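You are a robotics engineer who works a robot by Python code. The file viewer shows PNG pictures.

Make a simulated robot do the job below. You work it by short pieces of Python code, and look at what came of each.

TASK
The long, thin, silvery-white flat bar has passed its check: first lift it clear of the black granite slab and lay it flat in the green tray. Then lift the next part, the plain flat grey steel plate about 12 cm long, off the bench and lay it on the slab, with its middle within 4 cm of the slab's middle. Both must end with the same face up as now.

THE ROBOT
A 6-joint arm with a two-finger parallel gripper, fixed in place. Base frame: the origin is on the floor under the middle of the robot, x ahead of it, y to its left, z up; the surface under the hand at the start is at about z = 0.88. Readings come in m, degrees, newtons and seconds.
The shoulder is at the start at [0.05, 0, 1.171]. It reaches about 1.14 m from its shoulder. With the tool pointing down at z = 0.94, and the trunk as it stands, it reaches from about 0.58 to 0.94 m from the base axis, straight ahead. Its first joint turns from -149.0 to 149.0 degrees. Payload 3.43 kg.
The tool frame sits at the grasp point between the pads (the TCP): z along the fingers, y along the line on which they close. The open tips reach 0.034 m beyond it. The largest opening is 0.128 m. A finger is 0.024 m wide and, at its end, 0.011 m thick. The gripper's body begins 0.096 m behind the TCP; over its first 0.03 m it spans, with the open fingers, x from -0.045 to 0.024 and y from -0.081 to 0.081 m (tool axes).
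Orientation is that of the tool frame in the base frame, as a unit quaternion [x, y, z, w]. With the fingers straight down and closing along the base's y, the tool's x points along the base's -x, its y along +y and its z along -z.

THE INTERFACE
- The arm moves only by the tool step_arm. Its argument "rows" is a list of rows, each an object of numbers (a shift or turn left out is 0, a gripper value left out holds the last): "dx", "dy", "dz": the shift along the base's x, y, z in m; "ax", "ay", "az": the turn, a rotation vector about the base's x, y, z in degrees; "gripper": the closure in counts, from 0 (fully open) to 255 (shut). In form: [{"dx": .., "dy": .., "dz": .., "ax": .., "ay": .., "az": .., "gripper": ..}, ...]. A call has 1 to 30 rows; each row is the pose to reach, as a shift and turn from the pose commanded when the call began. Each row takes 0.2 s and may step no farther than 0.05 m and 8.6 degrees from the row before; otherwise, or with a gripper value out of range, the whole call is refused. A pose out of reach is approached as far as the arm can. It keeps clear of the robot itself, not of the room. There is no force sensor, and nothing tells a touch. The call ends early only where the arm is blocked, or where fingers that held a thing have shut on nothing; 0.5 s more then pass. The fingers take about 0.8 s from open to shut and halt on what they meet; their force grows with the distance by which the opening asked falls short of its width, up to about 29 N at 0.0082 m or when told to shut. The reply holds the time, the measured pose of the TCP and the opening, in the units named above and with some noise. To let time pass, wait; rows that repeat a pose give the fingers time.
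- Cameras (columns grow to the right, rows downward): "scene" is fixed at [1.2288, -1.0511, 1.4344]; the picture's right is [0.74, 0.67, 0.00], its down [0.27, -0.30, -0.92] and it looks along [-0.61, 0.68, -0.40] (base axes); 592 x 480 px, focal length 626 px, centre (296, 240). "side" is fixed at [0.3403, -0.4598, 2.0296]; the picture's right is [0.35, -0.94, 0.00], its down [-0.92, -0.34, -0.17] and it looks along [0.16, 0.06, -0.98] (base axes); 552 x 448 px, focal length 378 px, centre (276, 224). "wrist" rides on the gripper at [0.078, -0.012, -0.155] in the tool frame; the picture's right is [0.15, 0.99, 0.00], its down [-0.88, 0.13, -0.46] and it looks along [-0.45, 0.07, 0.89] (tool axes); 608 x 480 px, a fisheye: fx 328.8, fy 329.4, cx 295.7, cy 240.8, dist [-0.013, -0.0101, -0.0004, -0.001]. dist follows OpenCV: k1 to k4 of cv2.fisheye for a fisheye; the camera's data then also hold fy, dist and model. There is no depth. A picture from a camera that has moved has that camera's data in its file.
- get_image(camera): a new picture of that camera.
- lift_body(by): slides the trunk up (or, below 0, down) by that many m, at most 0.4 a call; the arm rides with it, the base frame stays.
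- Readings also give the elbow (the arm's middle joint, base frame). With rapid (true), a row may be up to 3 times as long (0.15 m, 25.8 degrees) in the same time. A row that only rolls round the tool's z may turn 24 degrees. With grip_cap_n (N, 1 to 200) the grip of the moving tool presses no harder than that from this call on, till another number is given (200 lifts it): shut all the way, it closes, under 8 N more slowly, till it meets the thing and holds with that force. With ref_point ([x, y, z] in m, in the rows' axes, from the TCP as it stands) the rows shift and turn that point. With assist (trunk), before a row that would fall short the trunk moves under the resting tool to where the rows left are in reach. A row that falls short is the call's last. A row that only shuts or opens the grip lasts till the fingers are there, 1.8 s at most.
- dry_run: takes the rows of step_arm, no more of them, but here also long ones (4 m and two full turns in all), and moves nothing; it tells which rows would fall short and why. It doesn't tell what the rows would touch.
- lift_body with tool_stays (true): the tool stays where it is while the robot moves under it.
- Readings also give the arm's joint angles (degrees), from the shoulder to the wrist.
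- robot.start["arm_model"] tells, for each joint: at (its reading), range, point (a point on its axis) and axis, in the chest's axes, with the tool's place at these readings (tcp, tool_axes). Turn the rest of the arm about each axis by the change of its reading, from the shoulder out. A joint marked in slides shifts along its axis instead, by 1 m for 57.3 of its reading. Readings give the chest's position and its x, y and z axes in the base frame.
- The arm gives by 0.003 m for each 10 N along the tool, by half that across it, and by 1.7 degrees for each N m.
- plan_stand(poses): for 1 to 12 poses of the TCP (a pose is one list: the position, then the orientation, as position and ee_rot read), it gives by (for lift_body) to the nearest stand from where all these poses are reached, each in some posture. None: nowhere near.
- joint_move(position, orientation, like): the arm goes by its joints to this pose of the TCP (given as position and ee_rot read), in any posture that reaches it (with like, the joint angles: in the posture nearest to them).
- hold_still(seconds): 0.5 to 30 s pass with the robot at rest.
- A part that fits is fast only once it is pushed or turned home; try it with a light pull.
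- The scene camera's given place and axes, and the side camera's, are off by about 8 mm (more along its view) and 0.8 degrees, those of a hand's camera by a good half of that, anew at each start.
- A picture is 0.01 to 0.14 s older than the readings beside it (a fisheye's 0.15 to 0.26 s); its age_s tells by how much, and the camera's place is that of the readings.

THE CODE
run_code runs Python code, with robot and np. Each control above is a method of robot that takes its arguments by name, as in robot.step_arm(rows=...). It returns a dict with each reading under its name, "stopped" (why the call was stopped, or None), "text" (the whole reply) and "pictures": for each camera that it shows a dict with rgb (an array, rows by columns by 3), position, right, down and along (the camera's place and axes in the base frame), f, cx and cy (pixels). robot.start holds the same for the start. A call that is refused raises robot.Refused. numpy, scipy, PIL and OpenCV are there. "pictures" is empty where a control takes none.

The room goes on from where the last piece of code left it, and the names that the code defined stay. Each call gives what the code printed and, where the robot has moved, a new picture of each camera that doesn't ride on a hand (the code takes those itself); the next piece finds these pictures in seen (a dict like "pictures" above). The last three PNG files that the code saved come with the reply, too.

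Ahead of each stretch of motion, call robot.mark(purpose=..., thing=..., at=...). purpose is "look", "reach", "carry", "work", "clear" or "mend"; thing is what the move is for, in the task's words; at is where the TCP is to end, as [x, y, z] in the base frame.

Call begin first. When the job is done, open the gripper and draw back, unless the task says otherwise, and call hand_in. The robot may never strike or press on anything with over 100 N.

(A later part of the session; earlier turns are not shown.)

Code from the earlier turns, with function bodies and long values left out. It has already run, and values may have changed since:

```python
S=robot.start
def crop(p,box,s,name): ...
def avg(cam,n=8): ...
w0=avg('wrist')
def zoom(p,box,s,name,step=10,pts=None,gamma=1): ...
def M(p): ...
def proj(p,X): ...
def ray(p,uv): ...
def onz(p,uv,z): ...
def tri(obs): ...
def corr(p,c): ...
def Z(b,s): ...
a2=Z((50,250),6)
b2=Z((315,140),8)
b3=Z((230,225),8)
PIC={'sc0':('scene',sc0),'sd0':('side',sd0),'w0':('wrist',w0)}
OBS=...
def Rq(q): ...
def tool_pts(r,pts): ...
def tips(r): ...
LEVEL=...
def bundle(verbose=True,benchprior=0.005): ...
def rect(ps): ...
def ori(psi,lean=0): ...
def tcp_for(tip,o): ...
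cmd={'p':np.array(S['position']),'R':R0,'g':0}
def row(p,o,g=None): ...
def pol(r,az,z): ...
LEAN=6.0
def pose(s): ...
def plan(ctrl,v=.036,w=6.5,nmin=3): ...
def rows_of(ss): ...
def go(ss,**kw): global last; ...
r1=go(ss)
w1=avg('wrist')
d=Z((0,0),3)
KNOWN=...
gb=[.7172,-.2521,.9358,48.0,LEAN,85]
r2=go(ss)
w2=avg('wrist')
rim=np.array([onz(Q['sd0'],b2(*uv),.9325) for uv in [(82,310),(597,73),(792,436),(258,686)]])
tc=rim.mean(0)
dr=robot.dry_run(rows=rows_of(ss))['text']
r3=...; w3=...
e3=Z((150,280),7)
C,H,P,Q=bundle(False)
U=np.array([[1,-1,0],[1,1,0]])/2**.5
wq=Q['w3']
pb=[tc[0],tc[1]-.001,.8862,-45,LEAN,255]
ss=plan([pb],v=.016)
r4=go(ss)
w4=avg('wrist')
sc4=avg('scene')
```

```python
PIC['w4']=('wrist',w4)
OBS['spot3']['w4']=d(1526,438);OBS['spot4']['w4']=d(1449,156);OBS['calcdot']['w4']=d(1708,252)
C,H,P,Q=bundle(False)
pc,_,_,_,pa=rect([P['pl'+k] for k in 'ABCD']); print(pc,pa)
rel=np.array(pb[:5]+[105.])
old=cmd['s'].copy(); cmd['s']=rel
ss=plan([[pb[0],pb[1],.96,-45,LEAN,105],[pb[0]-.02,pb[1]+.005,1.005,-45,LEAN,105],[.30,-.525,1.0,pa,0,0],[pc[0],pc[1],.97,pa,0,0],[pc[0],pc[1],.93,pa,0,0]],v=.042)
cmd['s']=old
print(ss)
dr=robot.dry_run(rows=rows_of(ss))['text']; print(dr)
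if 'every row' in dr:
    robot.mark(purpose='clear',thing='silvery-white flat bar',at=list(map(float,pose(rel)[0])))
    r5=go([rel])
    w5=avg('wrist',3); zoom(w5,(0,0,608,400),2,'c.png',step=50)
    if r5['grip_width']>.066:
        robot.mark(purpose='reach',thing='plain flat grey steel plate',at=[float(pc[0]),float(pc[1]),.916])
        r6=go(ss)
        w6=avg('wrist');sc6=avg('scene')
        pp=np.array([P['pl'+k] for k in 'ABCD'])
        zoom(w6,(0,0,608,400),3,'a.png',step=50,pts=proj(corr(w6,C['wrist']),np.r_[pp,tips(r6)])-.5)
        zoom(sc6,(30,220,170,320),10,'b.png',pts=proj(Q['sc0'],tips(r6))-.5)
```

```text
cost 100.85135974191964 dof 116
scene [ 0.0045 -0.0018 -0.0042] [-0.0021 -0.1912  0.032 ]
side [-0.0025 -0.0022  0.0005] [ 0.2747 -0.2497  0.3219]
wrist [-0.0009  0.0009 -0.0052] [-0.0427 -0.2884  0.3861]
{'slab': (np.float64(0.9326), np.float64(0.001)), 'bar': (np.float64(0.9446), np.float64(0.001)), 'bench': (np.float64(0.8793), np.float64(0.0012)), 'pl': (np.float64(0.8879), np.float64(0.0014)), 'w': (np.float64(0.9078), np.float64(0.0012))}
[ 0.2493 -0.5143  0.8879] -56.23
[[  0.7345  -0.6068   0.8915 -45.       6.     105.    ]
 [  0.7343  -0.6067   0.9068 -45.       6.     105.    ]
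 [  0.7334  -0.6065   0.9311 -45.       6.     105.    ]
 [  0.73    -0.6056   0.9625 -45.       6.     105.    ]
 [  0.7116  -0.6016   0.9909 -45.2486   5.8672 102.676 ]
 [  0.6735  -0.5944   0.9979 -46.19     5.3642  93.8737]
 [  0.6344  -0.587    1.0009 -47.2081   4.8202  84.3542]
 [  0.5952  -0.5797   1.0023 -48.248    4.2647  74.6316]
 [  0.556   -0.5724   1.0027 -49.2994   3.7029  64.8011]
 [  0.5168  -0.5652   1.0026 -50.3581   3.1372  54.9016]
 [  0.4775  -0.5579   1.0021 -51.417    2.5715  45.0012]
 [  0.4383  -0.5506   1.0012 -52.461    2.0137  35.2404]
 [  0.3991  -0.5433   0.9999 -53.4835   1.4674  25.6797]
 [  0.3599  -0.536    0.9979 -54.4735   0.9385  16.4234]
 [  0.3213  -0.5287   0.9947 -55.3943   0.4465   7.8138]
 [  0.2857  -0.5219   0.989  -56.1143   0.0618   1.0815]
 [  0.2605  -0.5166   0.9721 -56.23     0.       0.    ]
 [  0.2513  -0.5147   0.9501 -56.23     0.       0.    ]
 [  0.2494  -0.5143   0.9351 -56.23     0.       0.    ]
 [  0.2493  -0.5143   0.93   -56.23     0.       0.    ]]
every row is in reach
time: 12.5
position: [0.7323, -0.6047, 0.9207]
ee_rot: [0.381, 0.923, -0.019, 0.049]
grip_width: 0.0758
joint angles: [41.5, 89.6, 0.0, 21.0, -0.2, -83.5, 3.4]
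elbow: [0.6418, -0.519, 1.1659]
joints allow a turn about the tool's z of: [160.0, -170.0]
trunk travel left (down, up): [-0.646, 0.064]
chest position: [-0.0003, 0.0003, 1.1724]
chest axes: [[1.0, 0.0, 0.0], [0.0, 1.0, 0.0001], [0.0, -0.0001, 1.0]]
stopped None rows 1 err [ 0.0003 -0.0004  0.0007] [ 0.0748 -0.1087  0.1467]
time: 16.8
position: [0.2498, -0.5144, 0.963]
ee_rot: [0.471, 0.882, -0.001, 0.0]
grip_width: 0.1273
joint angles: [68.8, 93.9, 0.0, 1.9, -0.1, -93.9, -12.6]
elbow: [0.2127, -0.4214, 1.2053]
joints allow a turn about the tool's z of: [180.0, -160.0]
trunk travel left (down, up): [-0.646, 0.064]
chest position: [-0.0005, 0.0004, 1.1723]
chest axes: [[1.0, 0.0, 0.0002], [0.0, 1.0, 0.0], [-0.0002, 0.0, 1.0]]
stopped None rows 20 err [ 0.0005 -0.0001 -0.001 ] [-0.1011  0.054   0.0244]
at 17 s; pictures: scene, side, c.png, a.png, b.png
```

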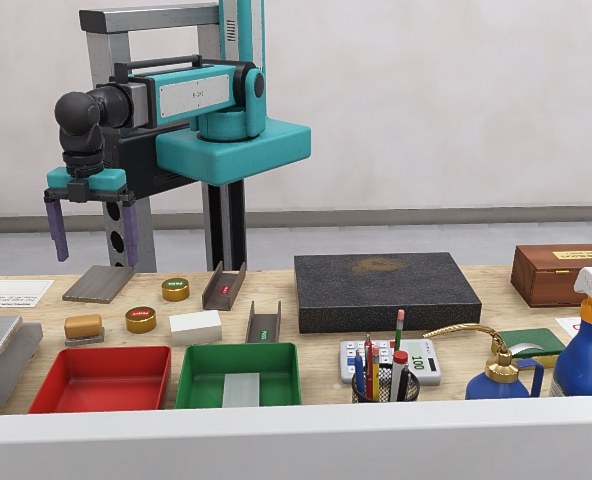

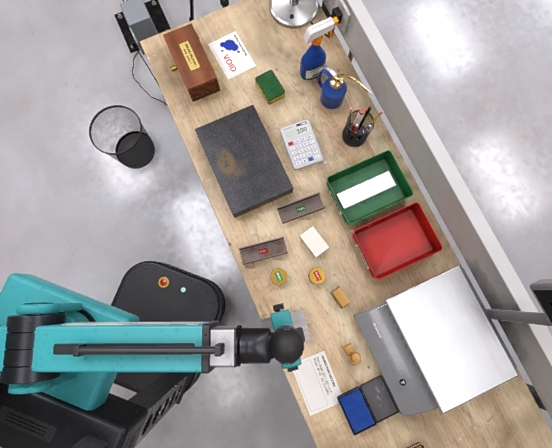

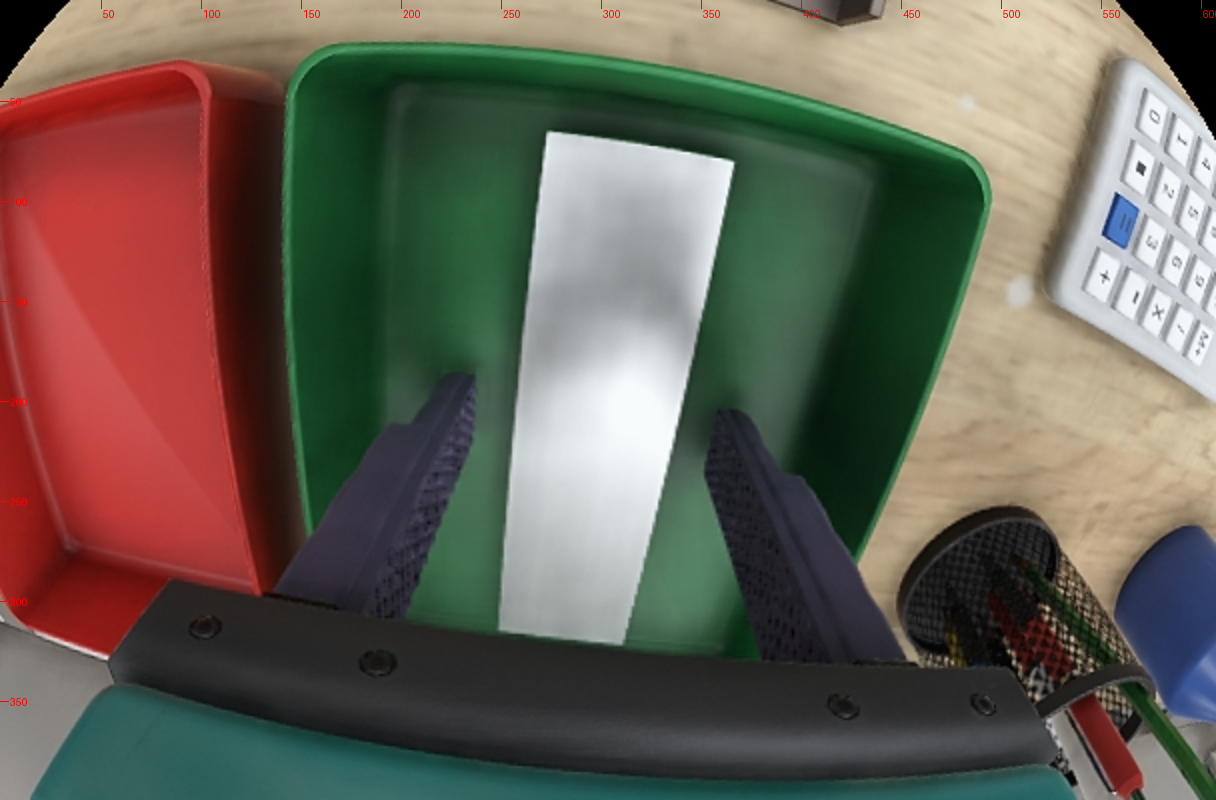

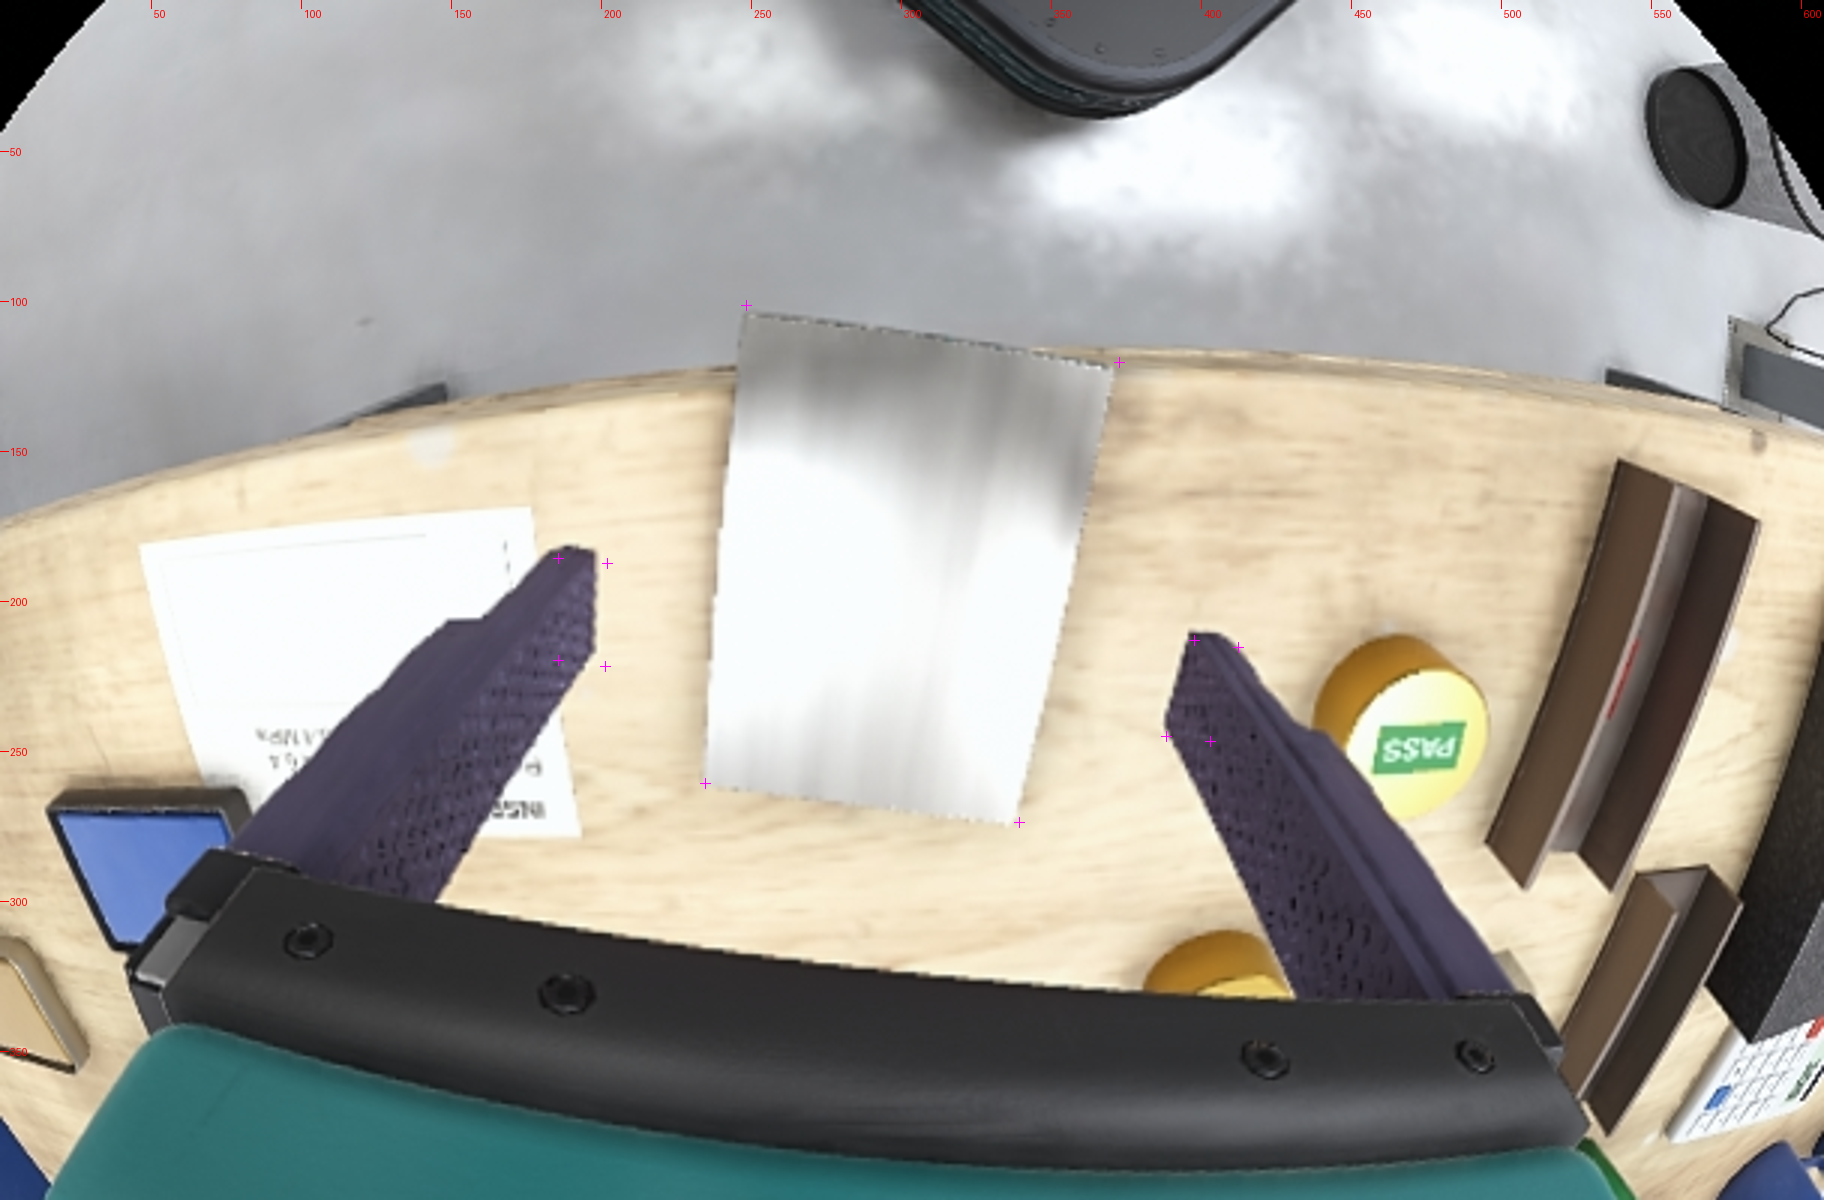

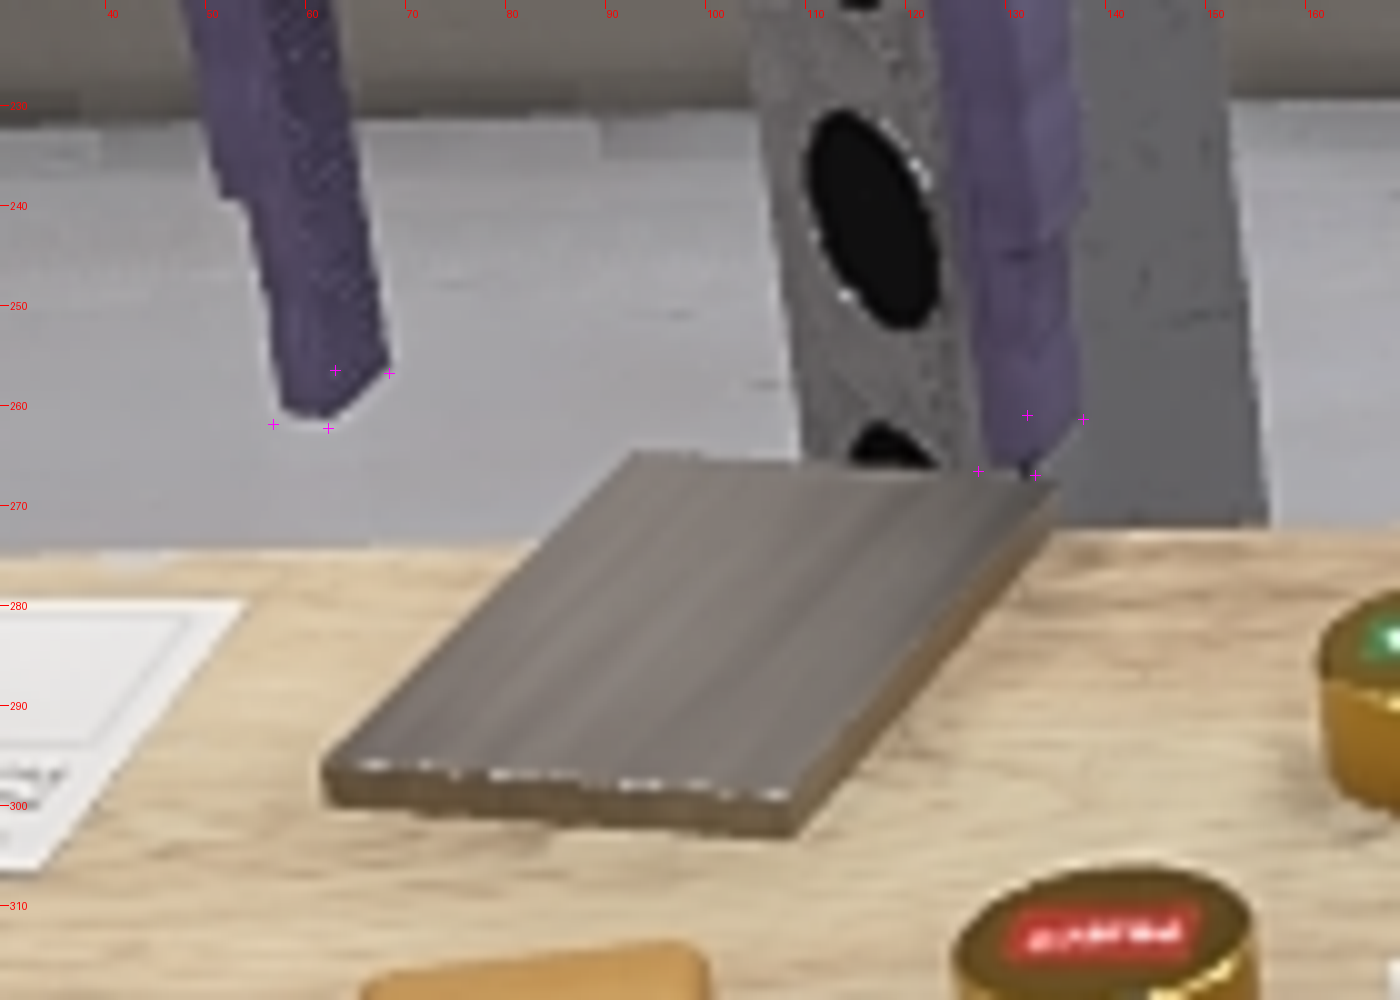

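```python
PIC['w6']=('wrist',w6); e6=Z((30,220),10)
for k,uv in {'plA':(743,314),'plB':(1114,369),'plC':(1016,826),'plD':(704,785),'pass':(1419,748)}.items(): OBS[k]['w6']=d(*uv)
OBS['pap1']={'w6':d(530,507),'sc0':e6(250,600)};OBS['pap2']={'w6':d(582,836),'sc0':e6(40,872),'sd0':b3(752,1007)}
LEVEL['bench']+=['pap1','pap2']
# tool pose from the averaged camera pose
prs=[(S,w0),(r1,w1),(r2,w2),(r3,w3),(r4,w4),(r5,w5),(r6,w6)]
off=np.array([M(w).T@(tool_pts(r,[[0,0,.034]])[0]-w['position']) for r,w in prs]); print(off.mean(0),off.std(0))
def tipof(w): return w['position']+M(w)@off.mean(0)
for r,w in prs: print(tipof(w),tool_pts(r,[[0,0,.034]])[0])
g=r6['grip_width']/2
KNOWN+=[('sc0',tipof(w6)+Rq(r6['ee_rot'])@np.array([0,-g,0]),e6(361,393),.6)]
C,H,P,Q=bundle()
for n in ['slab','pl']: print(n,rect([P[n+k] for k in 'ABCD']))
```

```text
[-0.0014 -0.016   0.2046] [0.0017 0.0012 0.0008]
[0.8203 0.0562 1.0676] [0.8196 0.0557 1.0673]
[ 0.717  -0.248   0.9862] [ 0.7174 -0.2502  0.9855]
[ 0.7161 -0.2492  0.9354] [ 0.718  -0.2516  0.9358]
[ 0.7334 -0.606   0.9551] [ 0.7337 -0.6043  0.9552]
[ 0.7335 -0.6067  0.8861] [ 0.7346 -0.6081  0.8852]
[ 0.7332 -0.6079  0.8866] [ 0.7349 -0.6072  0.8869]
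[ 0.2471 -0.5147  0.928 ] [ 0.2498 -0.5145  0.929 ]
cost 109.79341287803776 dof 134
scene [ 0.0054 -0.0026 -0.0057] [-0.0746 -0.2557 -0.0504]
side [-0.0009 -0.0011  0.0001] [ 0.3209 -0.2962  0.1898]
wrist [-0.001   0.0004 -0.0052] [-0.1319 -0.2532  0.3796]
{'slab': (np.float64(0.9322), np.float64(0.0008)), 'bar': (np.float64(0.9442), np.float64(0.0008)), 'bench': (np.float64(0.8785), np.float64(0.0008)), 'pl': (np.float64(0.887), np.float64(0.0009)), 'w': (np.float64(0.9072), np.float64(0.001))}
slabA [ 0.5089 -0.2537  0.9323] [0.0006 0.0005 0.0008] {'sc0': [0.0, -0.5], 'sd0': [-0.5, 0.2], 'w1': [0.6, 0.1], 'w2': [-1.7, -0.2]}
slabB [ 0.7204 -0.0433  0.9322] [0.0006 0.0005 0.0008] {'sc0': [-0.1, -0.0], 'sd0': [-0.0, -0.3], 'w0': [-0.7, -0.1]}
slabC [ 0.8602 -0.1836  0.9322] [0.0006 0.0006 0.0008] {'sc0': [0.0, 0.0], 'sd0': [0.1, -0.3], 'w0': [-0.3, -0.4], 'w1': [0.1, 0.4]}
slabD [ 0.6476 -0.3926  0.9321] [0.0007 0.0006 0.0008] {'sc0': [0.3, -0.9], 'sd0': [-0.1, 0.4]}
slabDb [ 0.6476 -0.3925  0.8787] [0.0007 0.0006 0.0008] {'sc0': [0.1, 1.5], 'sd0': [-0.3, 0.5]}
slabBb [ 0.7204 -0.0433  0.8785] [0.0006 0.0006 0.0009] {'w0': [0.7, 0.0]}
slabAb [ 0.509  -0.2537  0.8785] [0.0006 0.0005 0.0009] {'sd0': [-0.1, 0.4]}
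barA [ 0.6379 -0.3006  0.9441] [0.0005 0.0005 0.0008] {'sc0': [0.2, -0.0], 'sd0': [0.4, -0.6], 'w0': [-0.3, 0.1], 'w1': [0.6, -0.4]}
barB [ 0.7584 -0.1669  0.9442] [0.0005 0.0006 0.0008] {'sc0': [-0.3, 0.3], 'sd0': [0.5, 0.1], 'w0': [-0.2, 0.3], 'w1': [0.2, 0.1]}
barC [ 0.7957 -0.2001  0.9442] [0.0005 0.0006 0.0008] {'sc0': [0.2, 0.0], 'sd0': [-0.1, 0.5], 'w0': [0.3, -0.3], 'w1': [0.0, 0.2]}
barD [ 0.6753 -0.3343  0.9441] [0.0005 0.0005 0.0008] {'sc0': [0.2, -0.0], 'sd0': [-0.0, -0.3], 'w0': [-0.4, 0.3], 'w1': [0.3, -0.3]}
barBb [ 0.7584 -0.167   0.9323] [0.0005 0.0006 0.0008] {'w0': [1.2, 0.1]}
barCb [ 0.7957 -0.2     0.9323] [0.0005 0.0006 0.0008] {'sc0': [-0.0, 0.6]}
plA [ 0.1767 -0.487   0.887 ] [0.0005 0.0005 0.0009] {'sc0': [-0.0, 0.2], 'sd0': [0.1, -0.0], 'w6': [0.0, -0.2]}
plB [ 0.2508 -0.4376  0.887 ] [0.0005 0.0005 0.0009] {'sc0': [-0.3, -0.3], 'sd0': [0.2, -0.3], 'w6': [0.2, -0.2]}
plC [ 0.3231 -0.5448  0.8871] [0.0006 0.0006 0.0009] {'sc0': [-0.2, 0.1], 'sd0': [0.0, 0.1], 'w6': [0.2, -0.3]}
plD [ 0.2483 -0.5942  0.887 ] [0.0006 0.0006 0.0009] {'sc0': [0.0, 0.0], 'sd0': [-0.1, 0.2], 'w6': [-0.2, 0.3]}
plCb [ 0.3231 -0.5448  0.8785] [0.0006 0.0006 0.0008] {'sc0': [0.1, 0.1]}
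plDb [ 0.2483 -0.5942  0.8785] [0.0006 0.0006 0.0008] {'sc0': [0.2, -0.0]}
wA [ 0.4786 -0.5279  0.9072] [0.001  0.0008 0.001 ] {'sc0': [-0.0, -0.0], 'sd0': [0.0, -0.1]}
wB [ 0.5221 -0.4606  0.9072] [0.0009 0.0008 0.001 ] {'sc0': [-0.2, -0.1], 'sd0': [-0.1, -0.4]}
wC [ 0.5637 -0.4875  0.9072] [0.0009 0.0008 0.001 ] {'sc0': [-0.0, 0.1], 'sd0': [-0.1, -0.0]}
wD [ 0.5205 -0.5548  0.9072] [0.001  0.0008 0.001 ] {'sc0': [0.0, 0.1], 'sd0': [-0.1, 0.0]}
spot1 [ 0.4844 -0.3203  0.8784] [0.0009 0.0009 0.0008] {'sc0': [0.1, -0.3], 'sd0': [0.3, 0.1]}
spot2 [ 0.4509 -0.5985  0.8784] [0.001  0.0008 0.0008] {'sc0': [0.0, -0.1], 'sd0': [0.1, 0.0]}
pass [ 0.3868 -0.444   0.9024] [0.0007 0.0006 0.001 ] {'sc0': [-0.2, 0.2], 'sd0': [0.1, 0.2], 'w6': [0.6, -0.0]}
rej [ 0.4294 -0.5497  0.903 ] [0.0011 0.0009 0.0013] {'sc0': [-0.0, 0.0], 'sd0': [-0.0, -0.0]}
calcred [ 0.793  -0.3339  0.8959] [0.0007 0.0005 0.0013] {'sd0': [-0.1, -0.1], 'w0': [0.2, -0.3], 'w1': [0.9, -0.2], 'w2': [-1.3, 0.6], 'w3': [-0.4, -0.4]}
spot3 [ 0.7786 -0.4567  0.8784] [0.0005 0.0004 0.0008] {'w1': [0.9, -0.6], 'sd0': [-0.1, -0.3], 'w2': [-0.9, 0.4], 'w3': [-1.2, -0.3], 'sc0': [0.0, -0.4], 'w4': [0.7, 0.5]}
spot4 [ 0.7113 -0.4465  0.8784] [0.0004 0.0005 0.0008] {'w3': [-0.6, -0.2], 'sc0': [-0.1, -0.4], 'w4': [0.5, 0.5]}
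calcdot [ 0.7545 -0.3943  0.893 ] [0.0006 0.0004 0.0012] {'w1': [1.4, -0.5], 'w2': [-0.6, 0.1], 'w3': [0.5, -0.0], 'w4': [-0.2, 0.6]}
pap1 [ 0.1631 -0.5633  0.8785] [0.0006 0.0006 0.0008] {'w6': [-0.1, -0.0], 'sc0': [0.1, 0.1]}
pap2 [ 0.2324 -0.6409  0.8784] [0.0006 0.0007 0.0008] {'w6': [-0.5, 0.5], 'sc0': [0.2, -0.2], 'sd0': [-0.1, -0.1]}
sc0 [-0.4123 -0.7531]
sc0 [ 0.0716 -1.0441]
w0 [0.0399 1.1131]
w0 [-2.5376 -0.2882]
sc0 [0.3049 0.0685]
w1 [-3.6173 -0.516 ]
w1 [-2.7651 -1.0213]
sc0 [-0.3219  0.1784]
slab (array([ 0.6843, -0.2183,  0.9322]), np.float64(0.2982), np.float64(0.1972), np.float64(44.68), np.float64(-45.06))
pl (array([ 0.2497, -0.5159,  0.887 ]), np.float64(0.0893), np.float64(0.1291), np.float64(33.56), np.float64(-56.14))
at 17 s; pictures: none, as the robot has not moved
```

```python
gp=[.2502,-.5158,.8810,-56.2,0,0]
robot.mark(purpose='reach',thing='plain flat grey steel plate',at=list(map(float,pose(gp)[0])))
ss=plan([gp],v=.016)
ss=np.r_[ss,[gp[:5]+[255]]]
r7=go(ss)
w7=avg('wrist');sc7=avg('scene')
pp=np.array([P['pl'+k] for k in 'ABCD'])
zoom(w7,(0,0,608,400),3,'a.png',step=50,pts=proj(corr(w7,C['wrist']),np.r_[pp,tips(r7)])-.5)
zoom(sc7,(30,220,170,320),10,'b.png',pts=proj(Q['sc0'],tips(r7))-.5)
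print(tipof(w7))
```

```text
time: 19.3
position: [0.2497, -0.5148, 0.9139]
ee_rot: [0.471, 0.882, -0.001, 0.0]
grip_width: 0.0898
joint angles: [68.7, 88.9, 0.0, 1.9, -0.1, -88.8, -12.5]
elbow: [0.2154, -0.4229, 1.1617]
joints allow a turn about the tool's z of: [180.0, -160.0]
trunk travel left (down, up): [-0.646, 0.064]
chest position: [-0.0005, 0.0004, 1.1723]
chest axes: [[1.0, 0.0, 0.0001], [0.0, 1.0, 0.0], [-0.0001, 0.0, 1.0]]
stopped None rows 5 err [-0.0005  0.001  -0.0011] [-0.1011  0.054  -0.0056]
[ 0.248  -0.5159  0.8799]
at 19 s; pictures: scene, side, a.png, b.png
```

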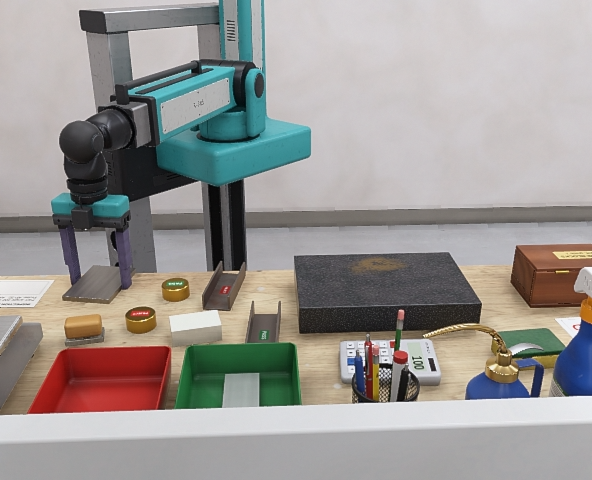

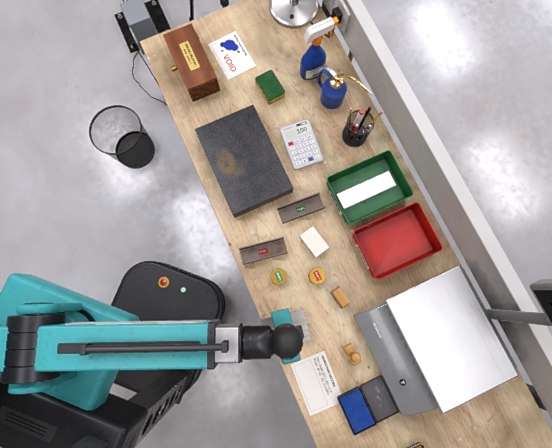

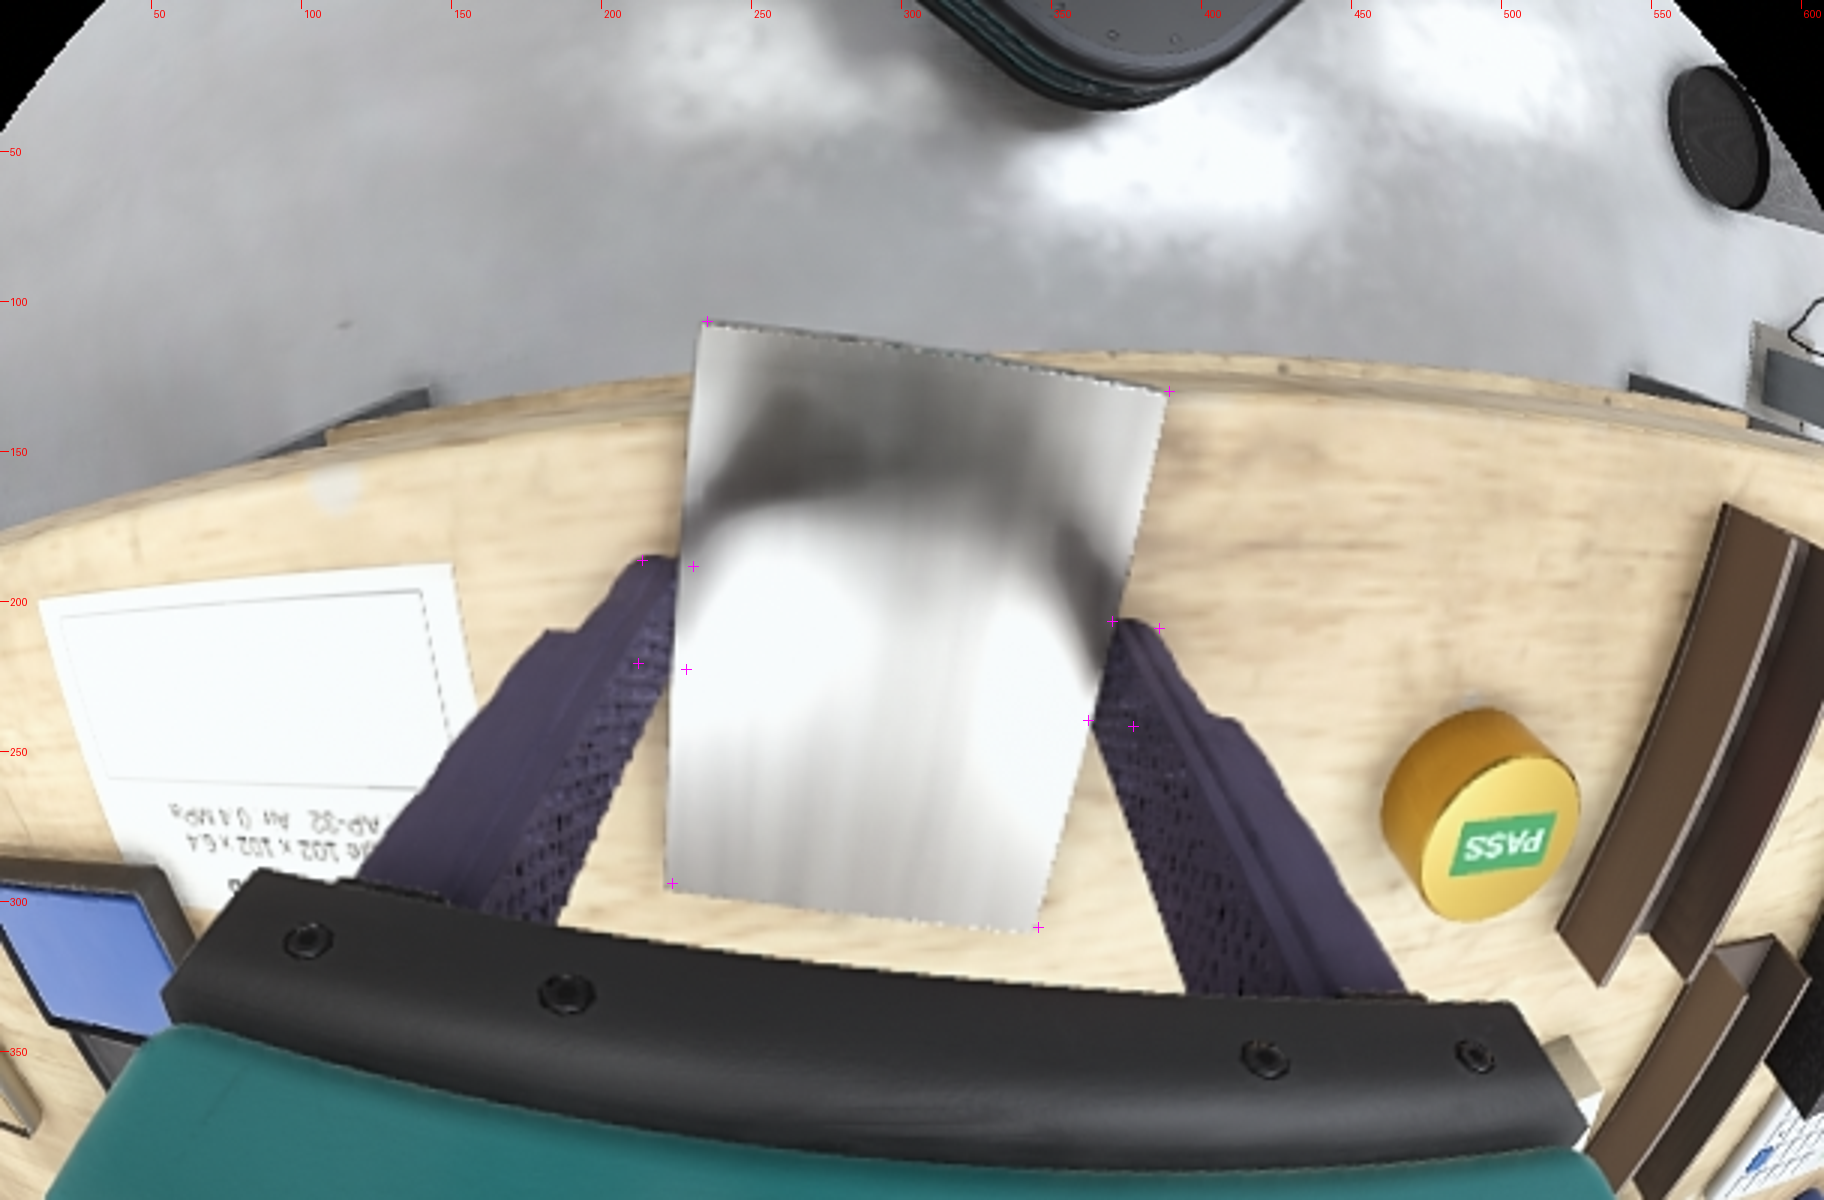

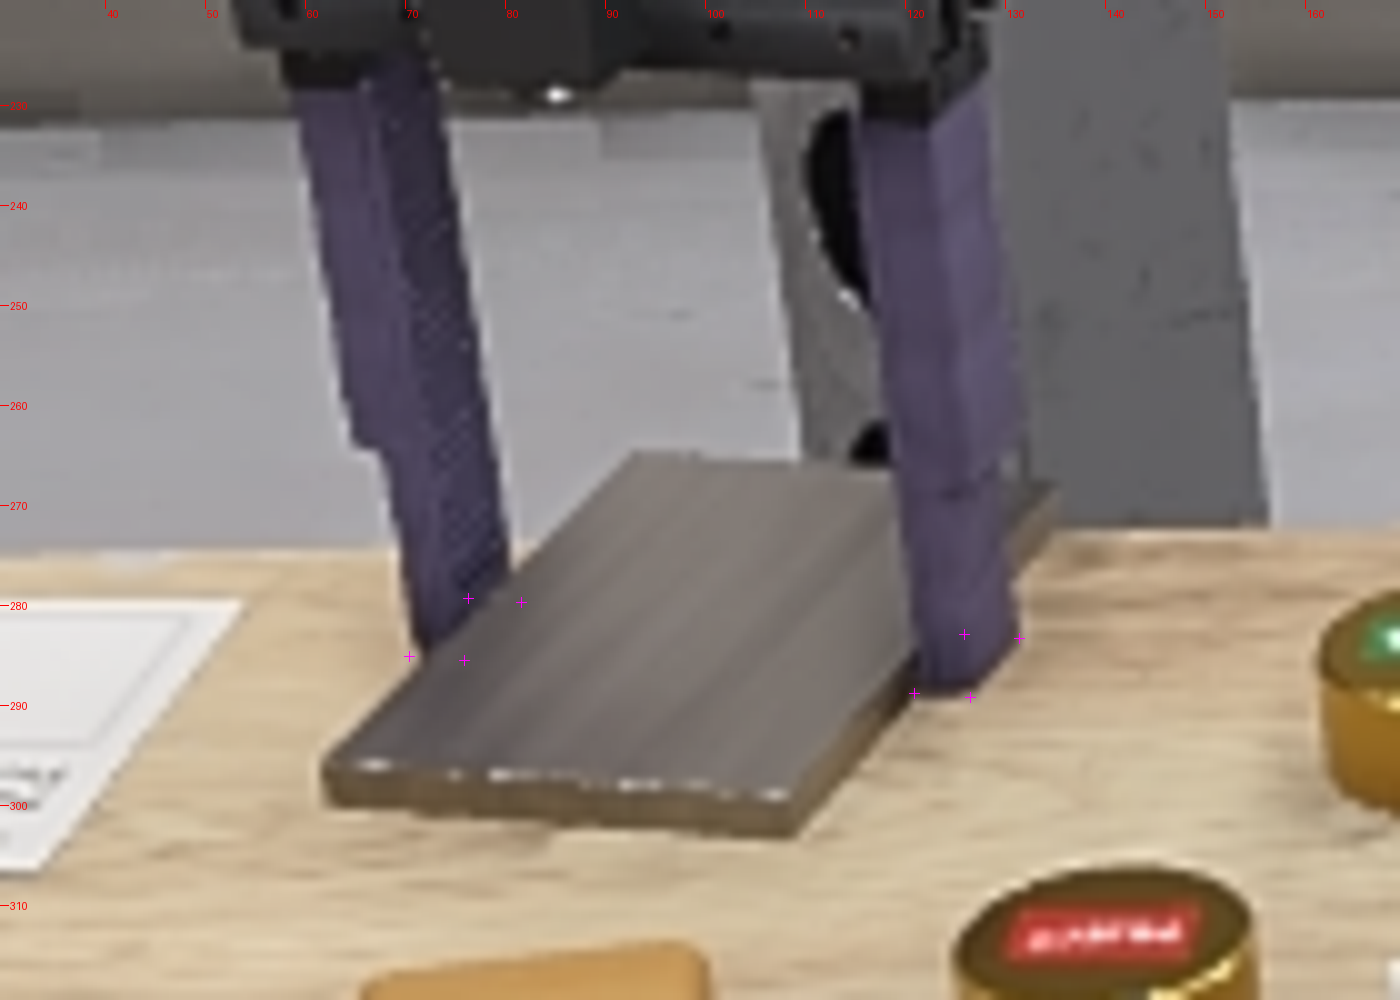

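```python
sx,sy=.6845,-.2185
ss=plan([[gp[0],gp[1],.98,-56.2,0,255],[.51,-.43,.985,-50,0,255],[sx,sy,.985,-45,0,255],[sx,sy,.95,-45,0,255]],v=.032)
print(np.c_[ss[:,:4],np.hypot(ss[:,0]-.05,ss[:,1])])
dr=robot.dry_run(rows=rows_of(ss))['text']; print(dr)
if 'every row' in dr:
    robot.mark(purpose='carry',thing='plain flat grey steel plate',at=[sx,sy,.967])
    r8=go(ss)
    w8=avg('wrist');sc8=avg('scene')
    pp=np.array([P['slab'+k] for k in 'ABCD'])
    zoom(w8,(0,0,608,400),3,'a.png',step=50,pts=proj(corr(w8,C['wrist']),pp)-.5)
    zoom(sc8,(280,200,500,345),7,'b.png',pts=proj(Q['sc0'],tips(r8))-.5,gamma=.8)
    print(tipof(w8))
```

```text
[[  0.2502  -0.5158   0.8843 -56.1991   0.5533]
 [  0.2508  -0.5156   0.894  -56.1857   0.5533]
 [  0.2533  -0.5148   0.9094 -56.1253   0.5535]
 [  0.2604  -0.5124   0.9289 -55.9568   0.5539]
 [  0.2748  -0.5077   0.9489 -55.6126   0.5552]
 [  0.297   -0.5004   0.9651 -55.0841   0.558 ]
 [  0.3241  -0.4914   0.9754 -54.4363   0.5627]
 [  0.3532  -0.4818   0.9808 -53.7411   0.5693]
 [  0.3828  -0.472    0.9826 -53.0356   0.5775]
 [  0.412   -0.4611   0.9831 -52.3314   0.5863]
 [  0.4405  -0.4484   0.9836 -51.6339   0.5946]
 [  0.4681  -0.4339   0.984  -50.9461   0.6025]
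 [  0.4946  -0.4175   0.9843 -50.2716   0.6099]
 [  0.52    -0.3993   0.9846 -49.6135   0.6167]
 [  0.544   -0.3795   0.9848 -48.9748   0.6229]
 [  0.5667  -0.358    0.9849 -48.358    0.6286]
 [  0.5879  -0.3352   0.985  -47.765    0.6338]
 [  0.6079  -0.3113   0.9849 -47.194    0.6389]
 [  0.6273  -0.2878   0.9837 -46.6394   0.6451]
 [  0.6453  -0.266    0.9812 -46.1235   0.652 ]
 [  0.661   -0.2469   0.9769 -45.672    0.6591]
 [  0.6736  -0.2317   0.9704 -45.3129   0.6652]
 [  0.6816  -0.222    0.9616 -45.0828   0.6695]
 [  0.6843  -0.2187   0.9532 -45.0053   0.671 ]
 [  0.6845  -0.2185   0.95   -45.       0.6711]]
every row is in reach
time: 25.5
position: [0.6859, -0.2169, 0.983]
ee_rot: [0.382, 0.924, 0.0, 0.001]
grip_width: 0.0898
joint angles: [18.9, 95.0, 0.0, 8.8, 0.0, -94.8, 26.0]
elbow: [0.591, -0.187, 1.2208]
joints allow a turn about the tool's z of: [140.0, -190.0]
trunk travel left (down, up): [-0.646, 0.064]
chest position: [0.0001, -0.0004, 1.1712]
chest axes: [[1.0, 0.0, -0.0005], [0.0, 1.0, 0.0002], [0.0005, -0.0002, 1.0]]
stopped None rows 25 err [ 0.0014  0.0016 -0.001 ] [-0.0439 -0.1059  0.0776]
[ 0.6849 -0.218   0.9498]
at 25 s; pictures: scene, side, a.png, b.png
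```

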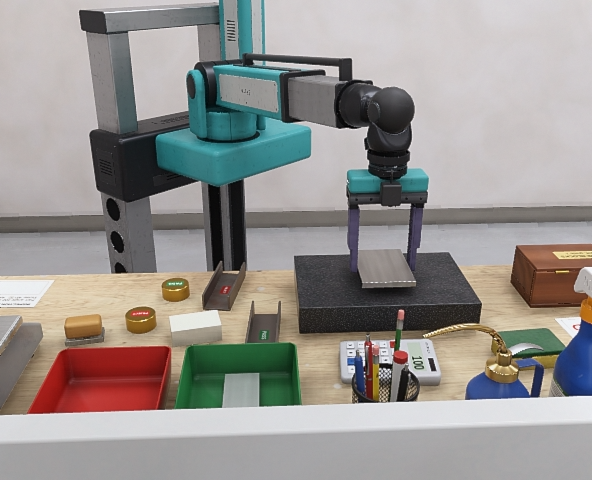

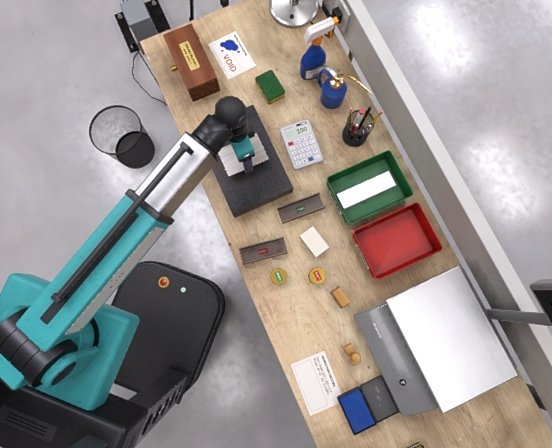

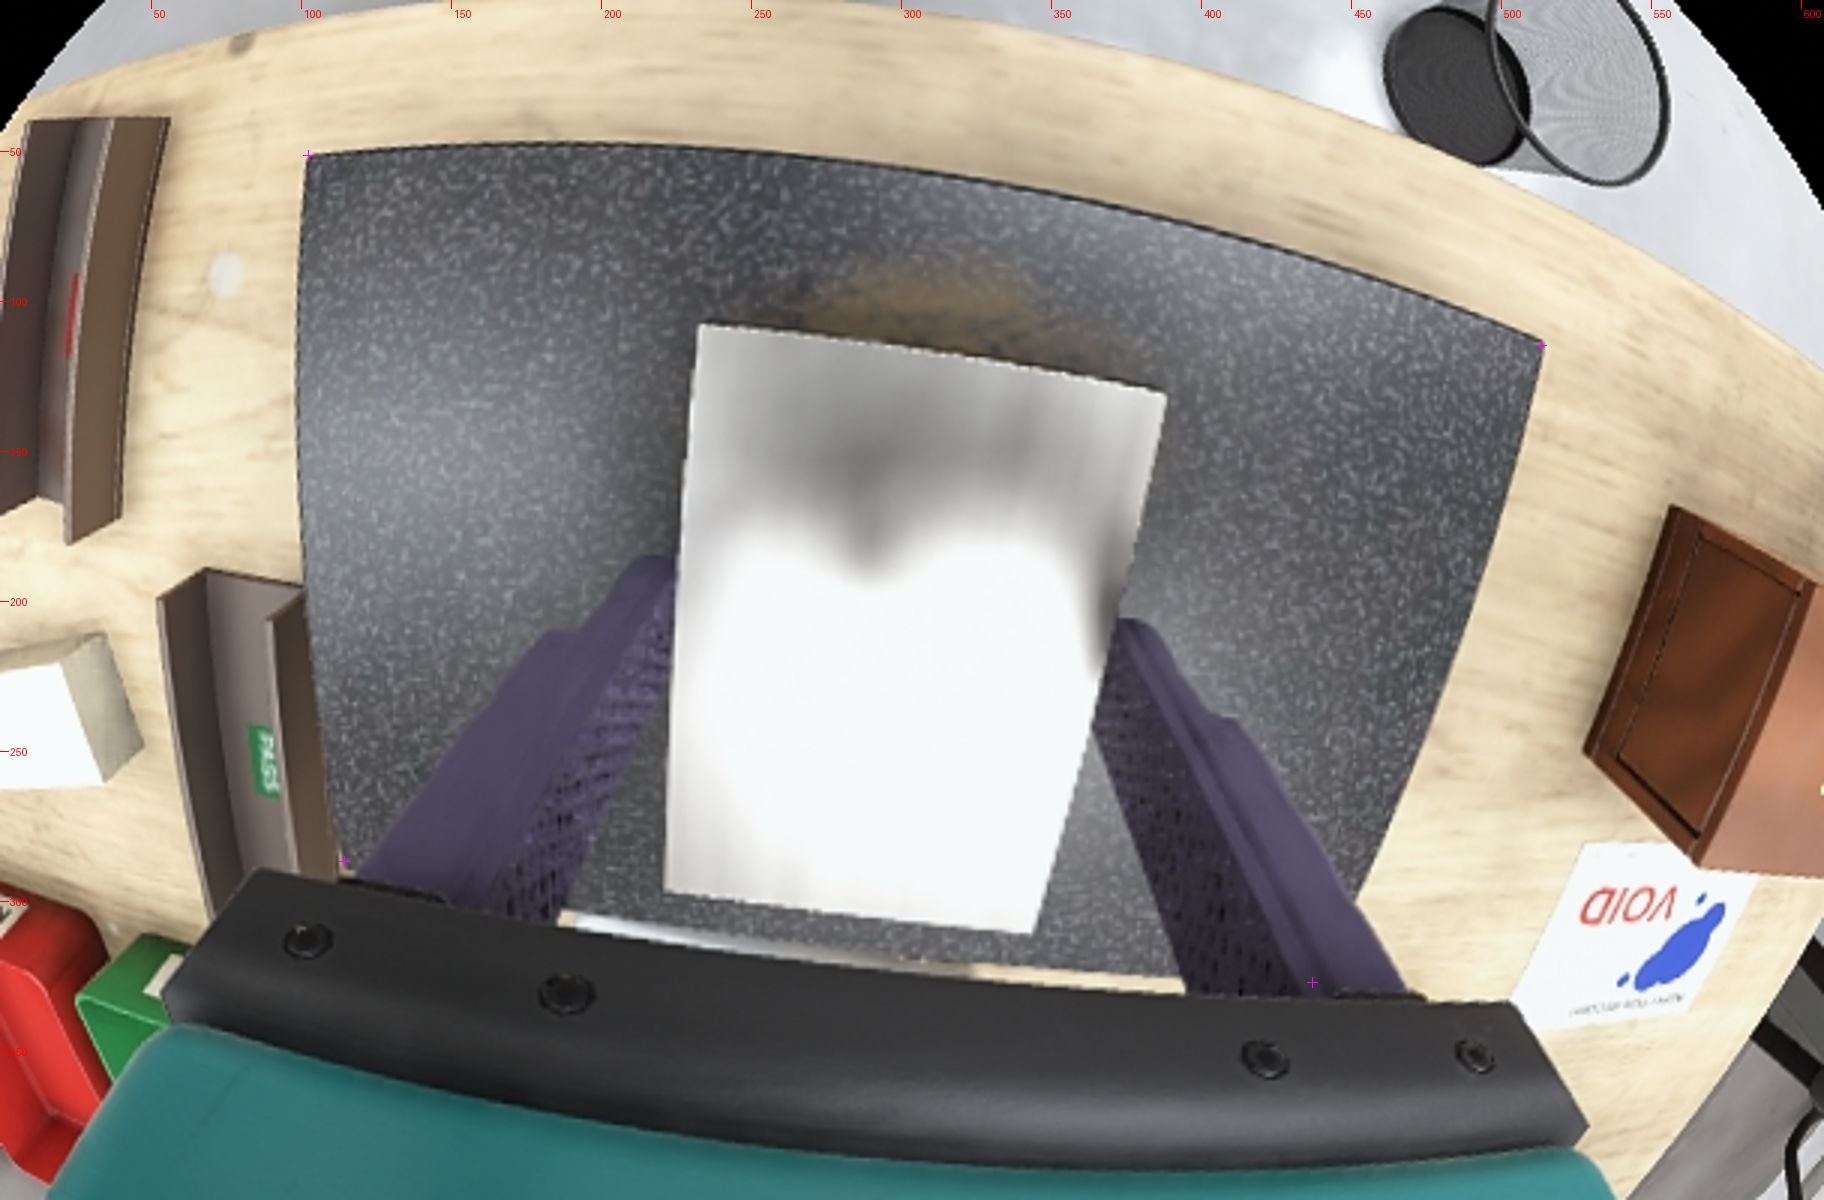

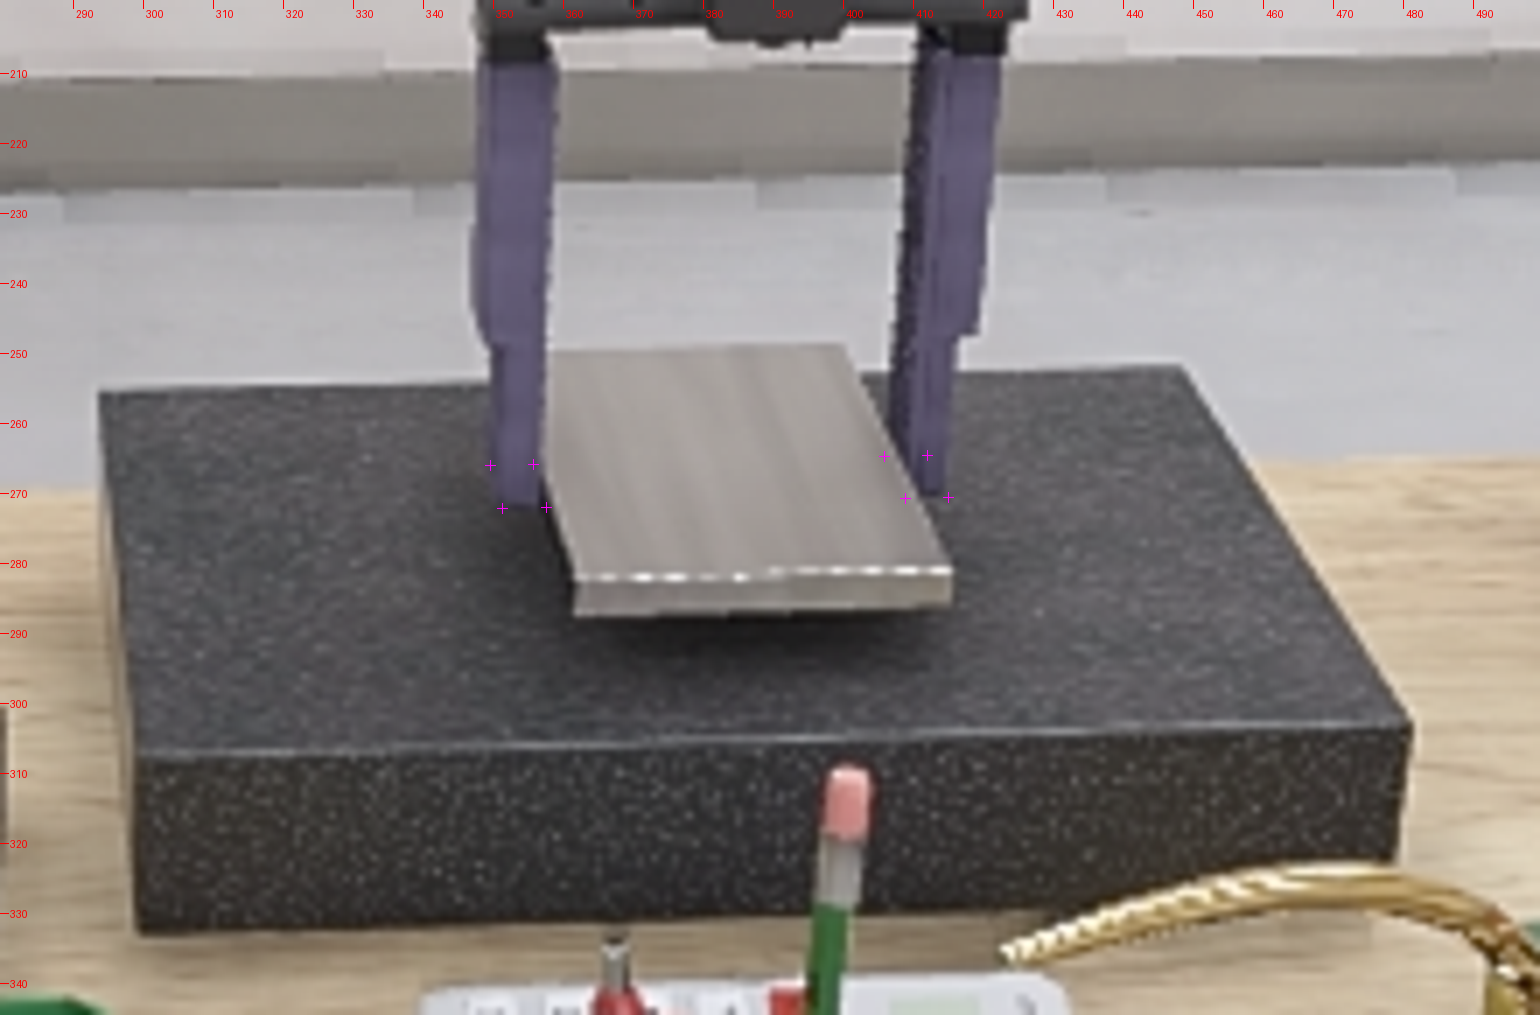

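```python
ps=[sx,sy,.9322,-45,0,255]
robot.mark(purpose='carry',thing='plain flat grey steel plate',at=list(map(float,pose(ps)[0])))
r9=go(plan([ps],v=.007))
if r9['stopped'] is None:
    end=[sx,sy,1.07,-45,0,0]
    robot.mark(purpose='clear',thing='plain flat grey steel plate',at=list(map(float,pose(end)[0])))
    r10=go([np.array(ps[:5]+[0.])])
    if r10['grip_width']>.11:
        r11=go(plan([end],v=.036))
w9=avg('wrist');sc9=avg('scene');sd9=avg('side')
zoom(w9,(0,0,608,400),3,'a.png',step=50)
zoom(sc9,(0,200,592,440),3,'b.png',step=50)
zoom(sd9,(170,80,470,400),4,'c.png',step=50)
```

```text
time: 26.6
position: [0.6837, -0.2191, 0.9688]
ee_rot: [0.382, 0.924, -0.002, 0.001]
grip_width: 0.0898
joint angles: [18.9, 93.7, 0.0, 8.7, -0.1, -93.5, 26.0]
elbow: [0.5897, -0.1845, 1.209]
joints allow a turn about the tool's z of: [140.0, -190.0]
trunk travel left (down, up): [-0.646, 0.064]
chest position: [-0.0002, -0.0003, 1.1713]
chest axes: [[1.0, 0.0, -0.0003], [0.0, 1.0, 0.0001], [0.0003, -0.0001, 1.0]]
stopped None rows 4 err [-0.0008 -0.0006  0.0026] [-0.2556 -0.0182  0.0776]
time: 27.5
position: [0.6836, -0.2188, 0.9686]
ee_rot: [0.382, 0.924, -0.001, 0.0]
grip_width: 0.1277
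joint angles: [18.9, 93.6, 0.0, 8.7, 0.0, -93.6, 25.9]
elbow: [0.5926, -0.1843, 1.2077]
joints allow a turn about the tool's z of: [140.0, -190.0]
trunk travel left (down, up): [-0.646, 0.064]
chest position: [0.0001, 0.0004, 1.1707]
chest axes: [[1.0, 0.0, 0.0002], [0.0, 1.0, -0.0001], [-0.0002, 0.0001, 1.0]]
stopped None rows 1 err [-0.0009 -0.0003  0.0024] [-0.1059  0.0439  0.0776]
time: 29.3
position: [0.6845, -0.2154, 1.0824]
ee_rot: [0.382, 0.924, -0.001, 0.0]
grip_width: 0.1278
joint angles: [18.8, 103.2, 0.0, 9.7, 0.0, -103.2, 26.1]
elbow: [0.5916, -0.1849, 1.3031]
out of reach, approached as far as the arm can: row 4 (row 4: the arm would meet the robot's body; short by 0.004 m and 0.0 degrees)
joints allow a turn about the tool's z of: [140.0, 0.0]
trunk travel left (down, up): [-0.646, 0.064]
chest position: [0.0003, 0.0003, 1.1706]
chest axes: [[1.0, 0.0, 0.0001], [0.0, 1.0, 0.0], [-0.0001, 0.0, 1.0]]
stopped None rows 5 err [ 0.      0.0031 -0.0216] [-0.1059  0.0439  0.0776]
at 29 s; pictures: scene, side, a.png, b.png, c.png
```

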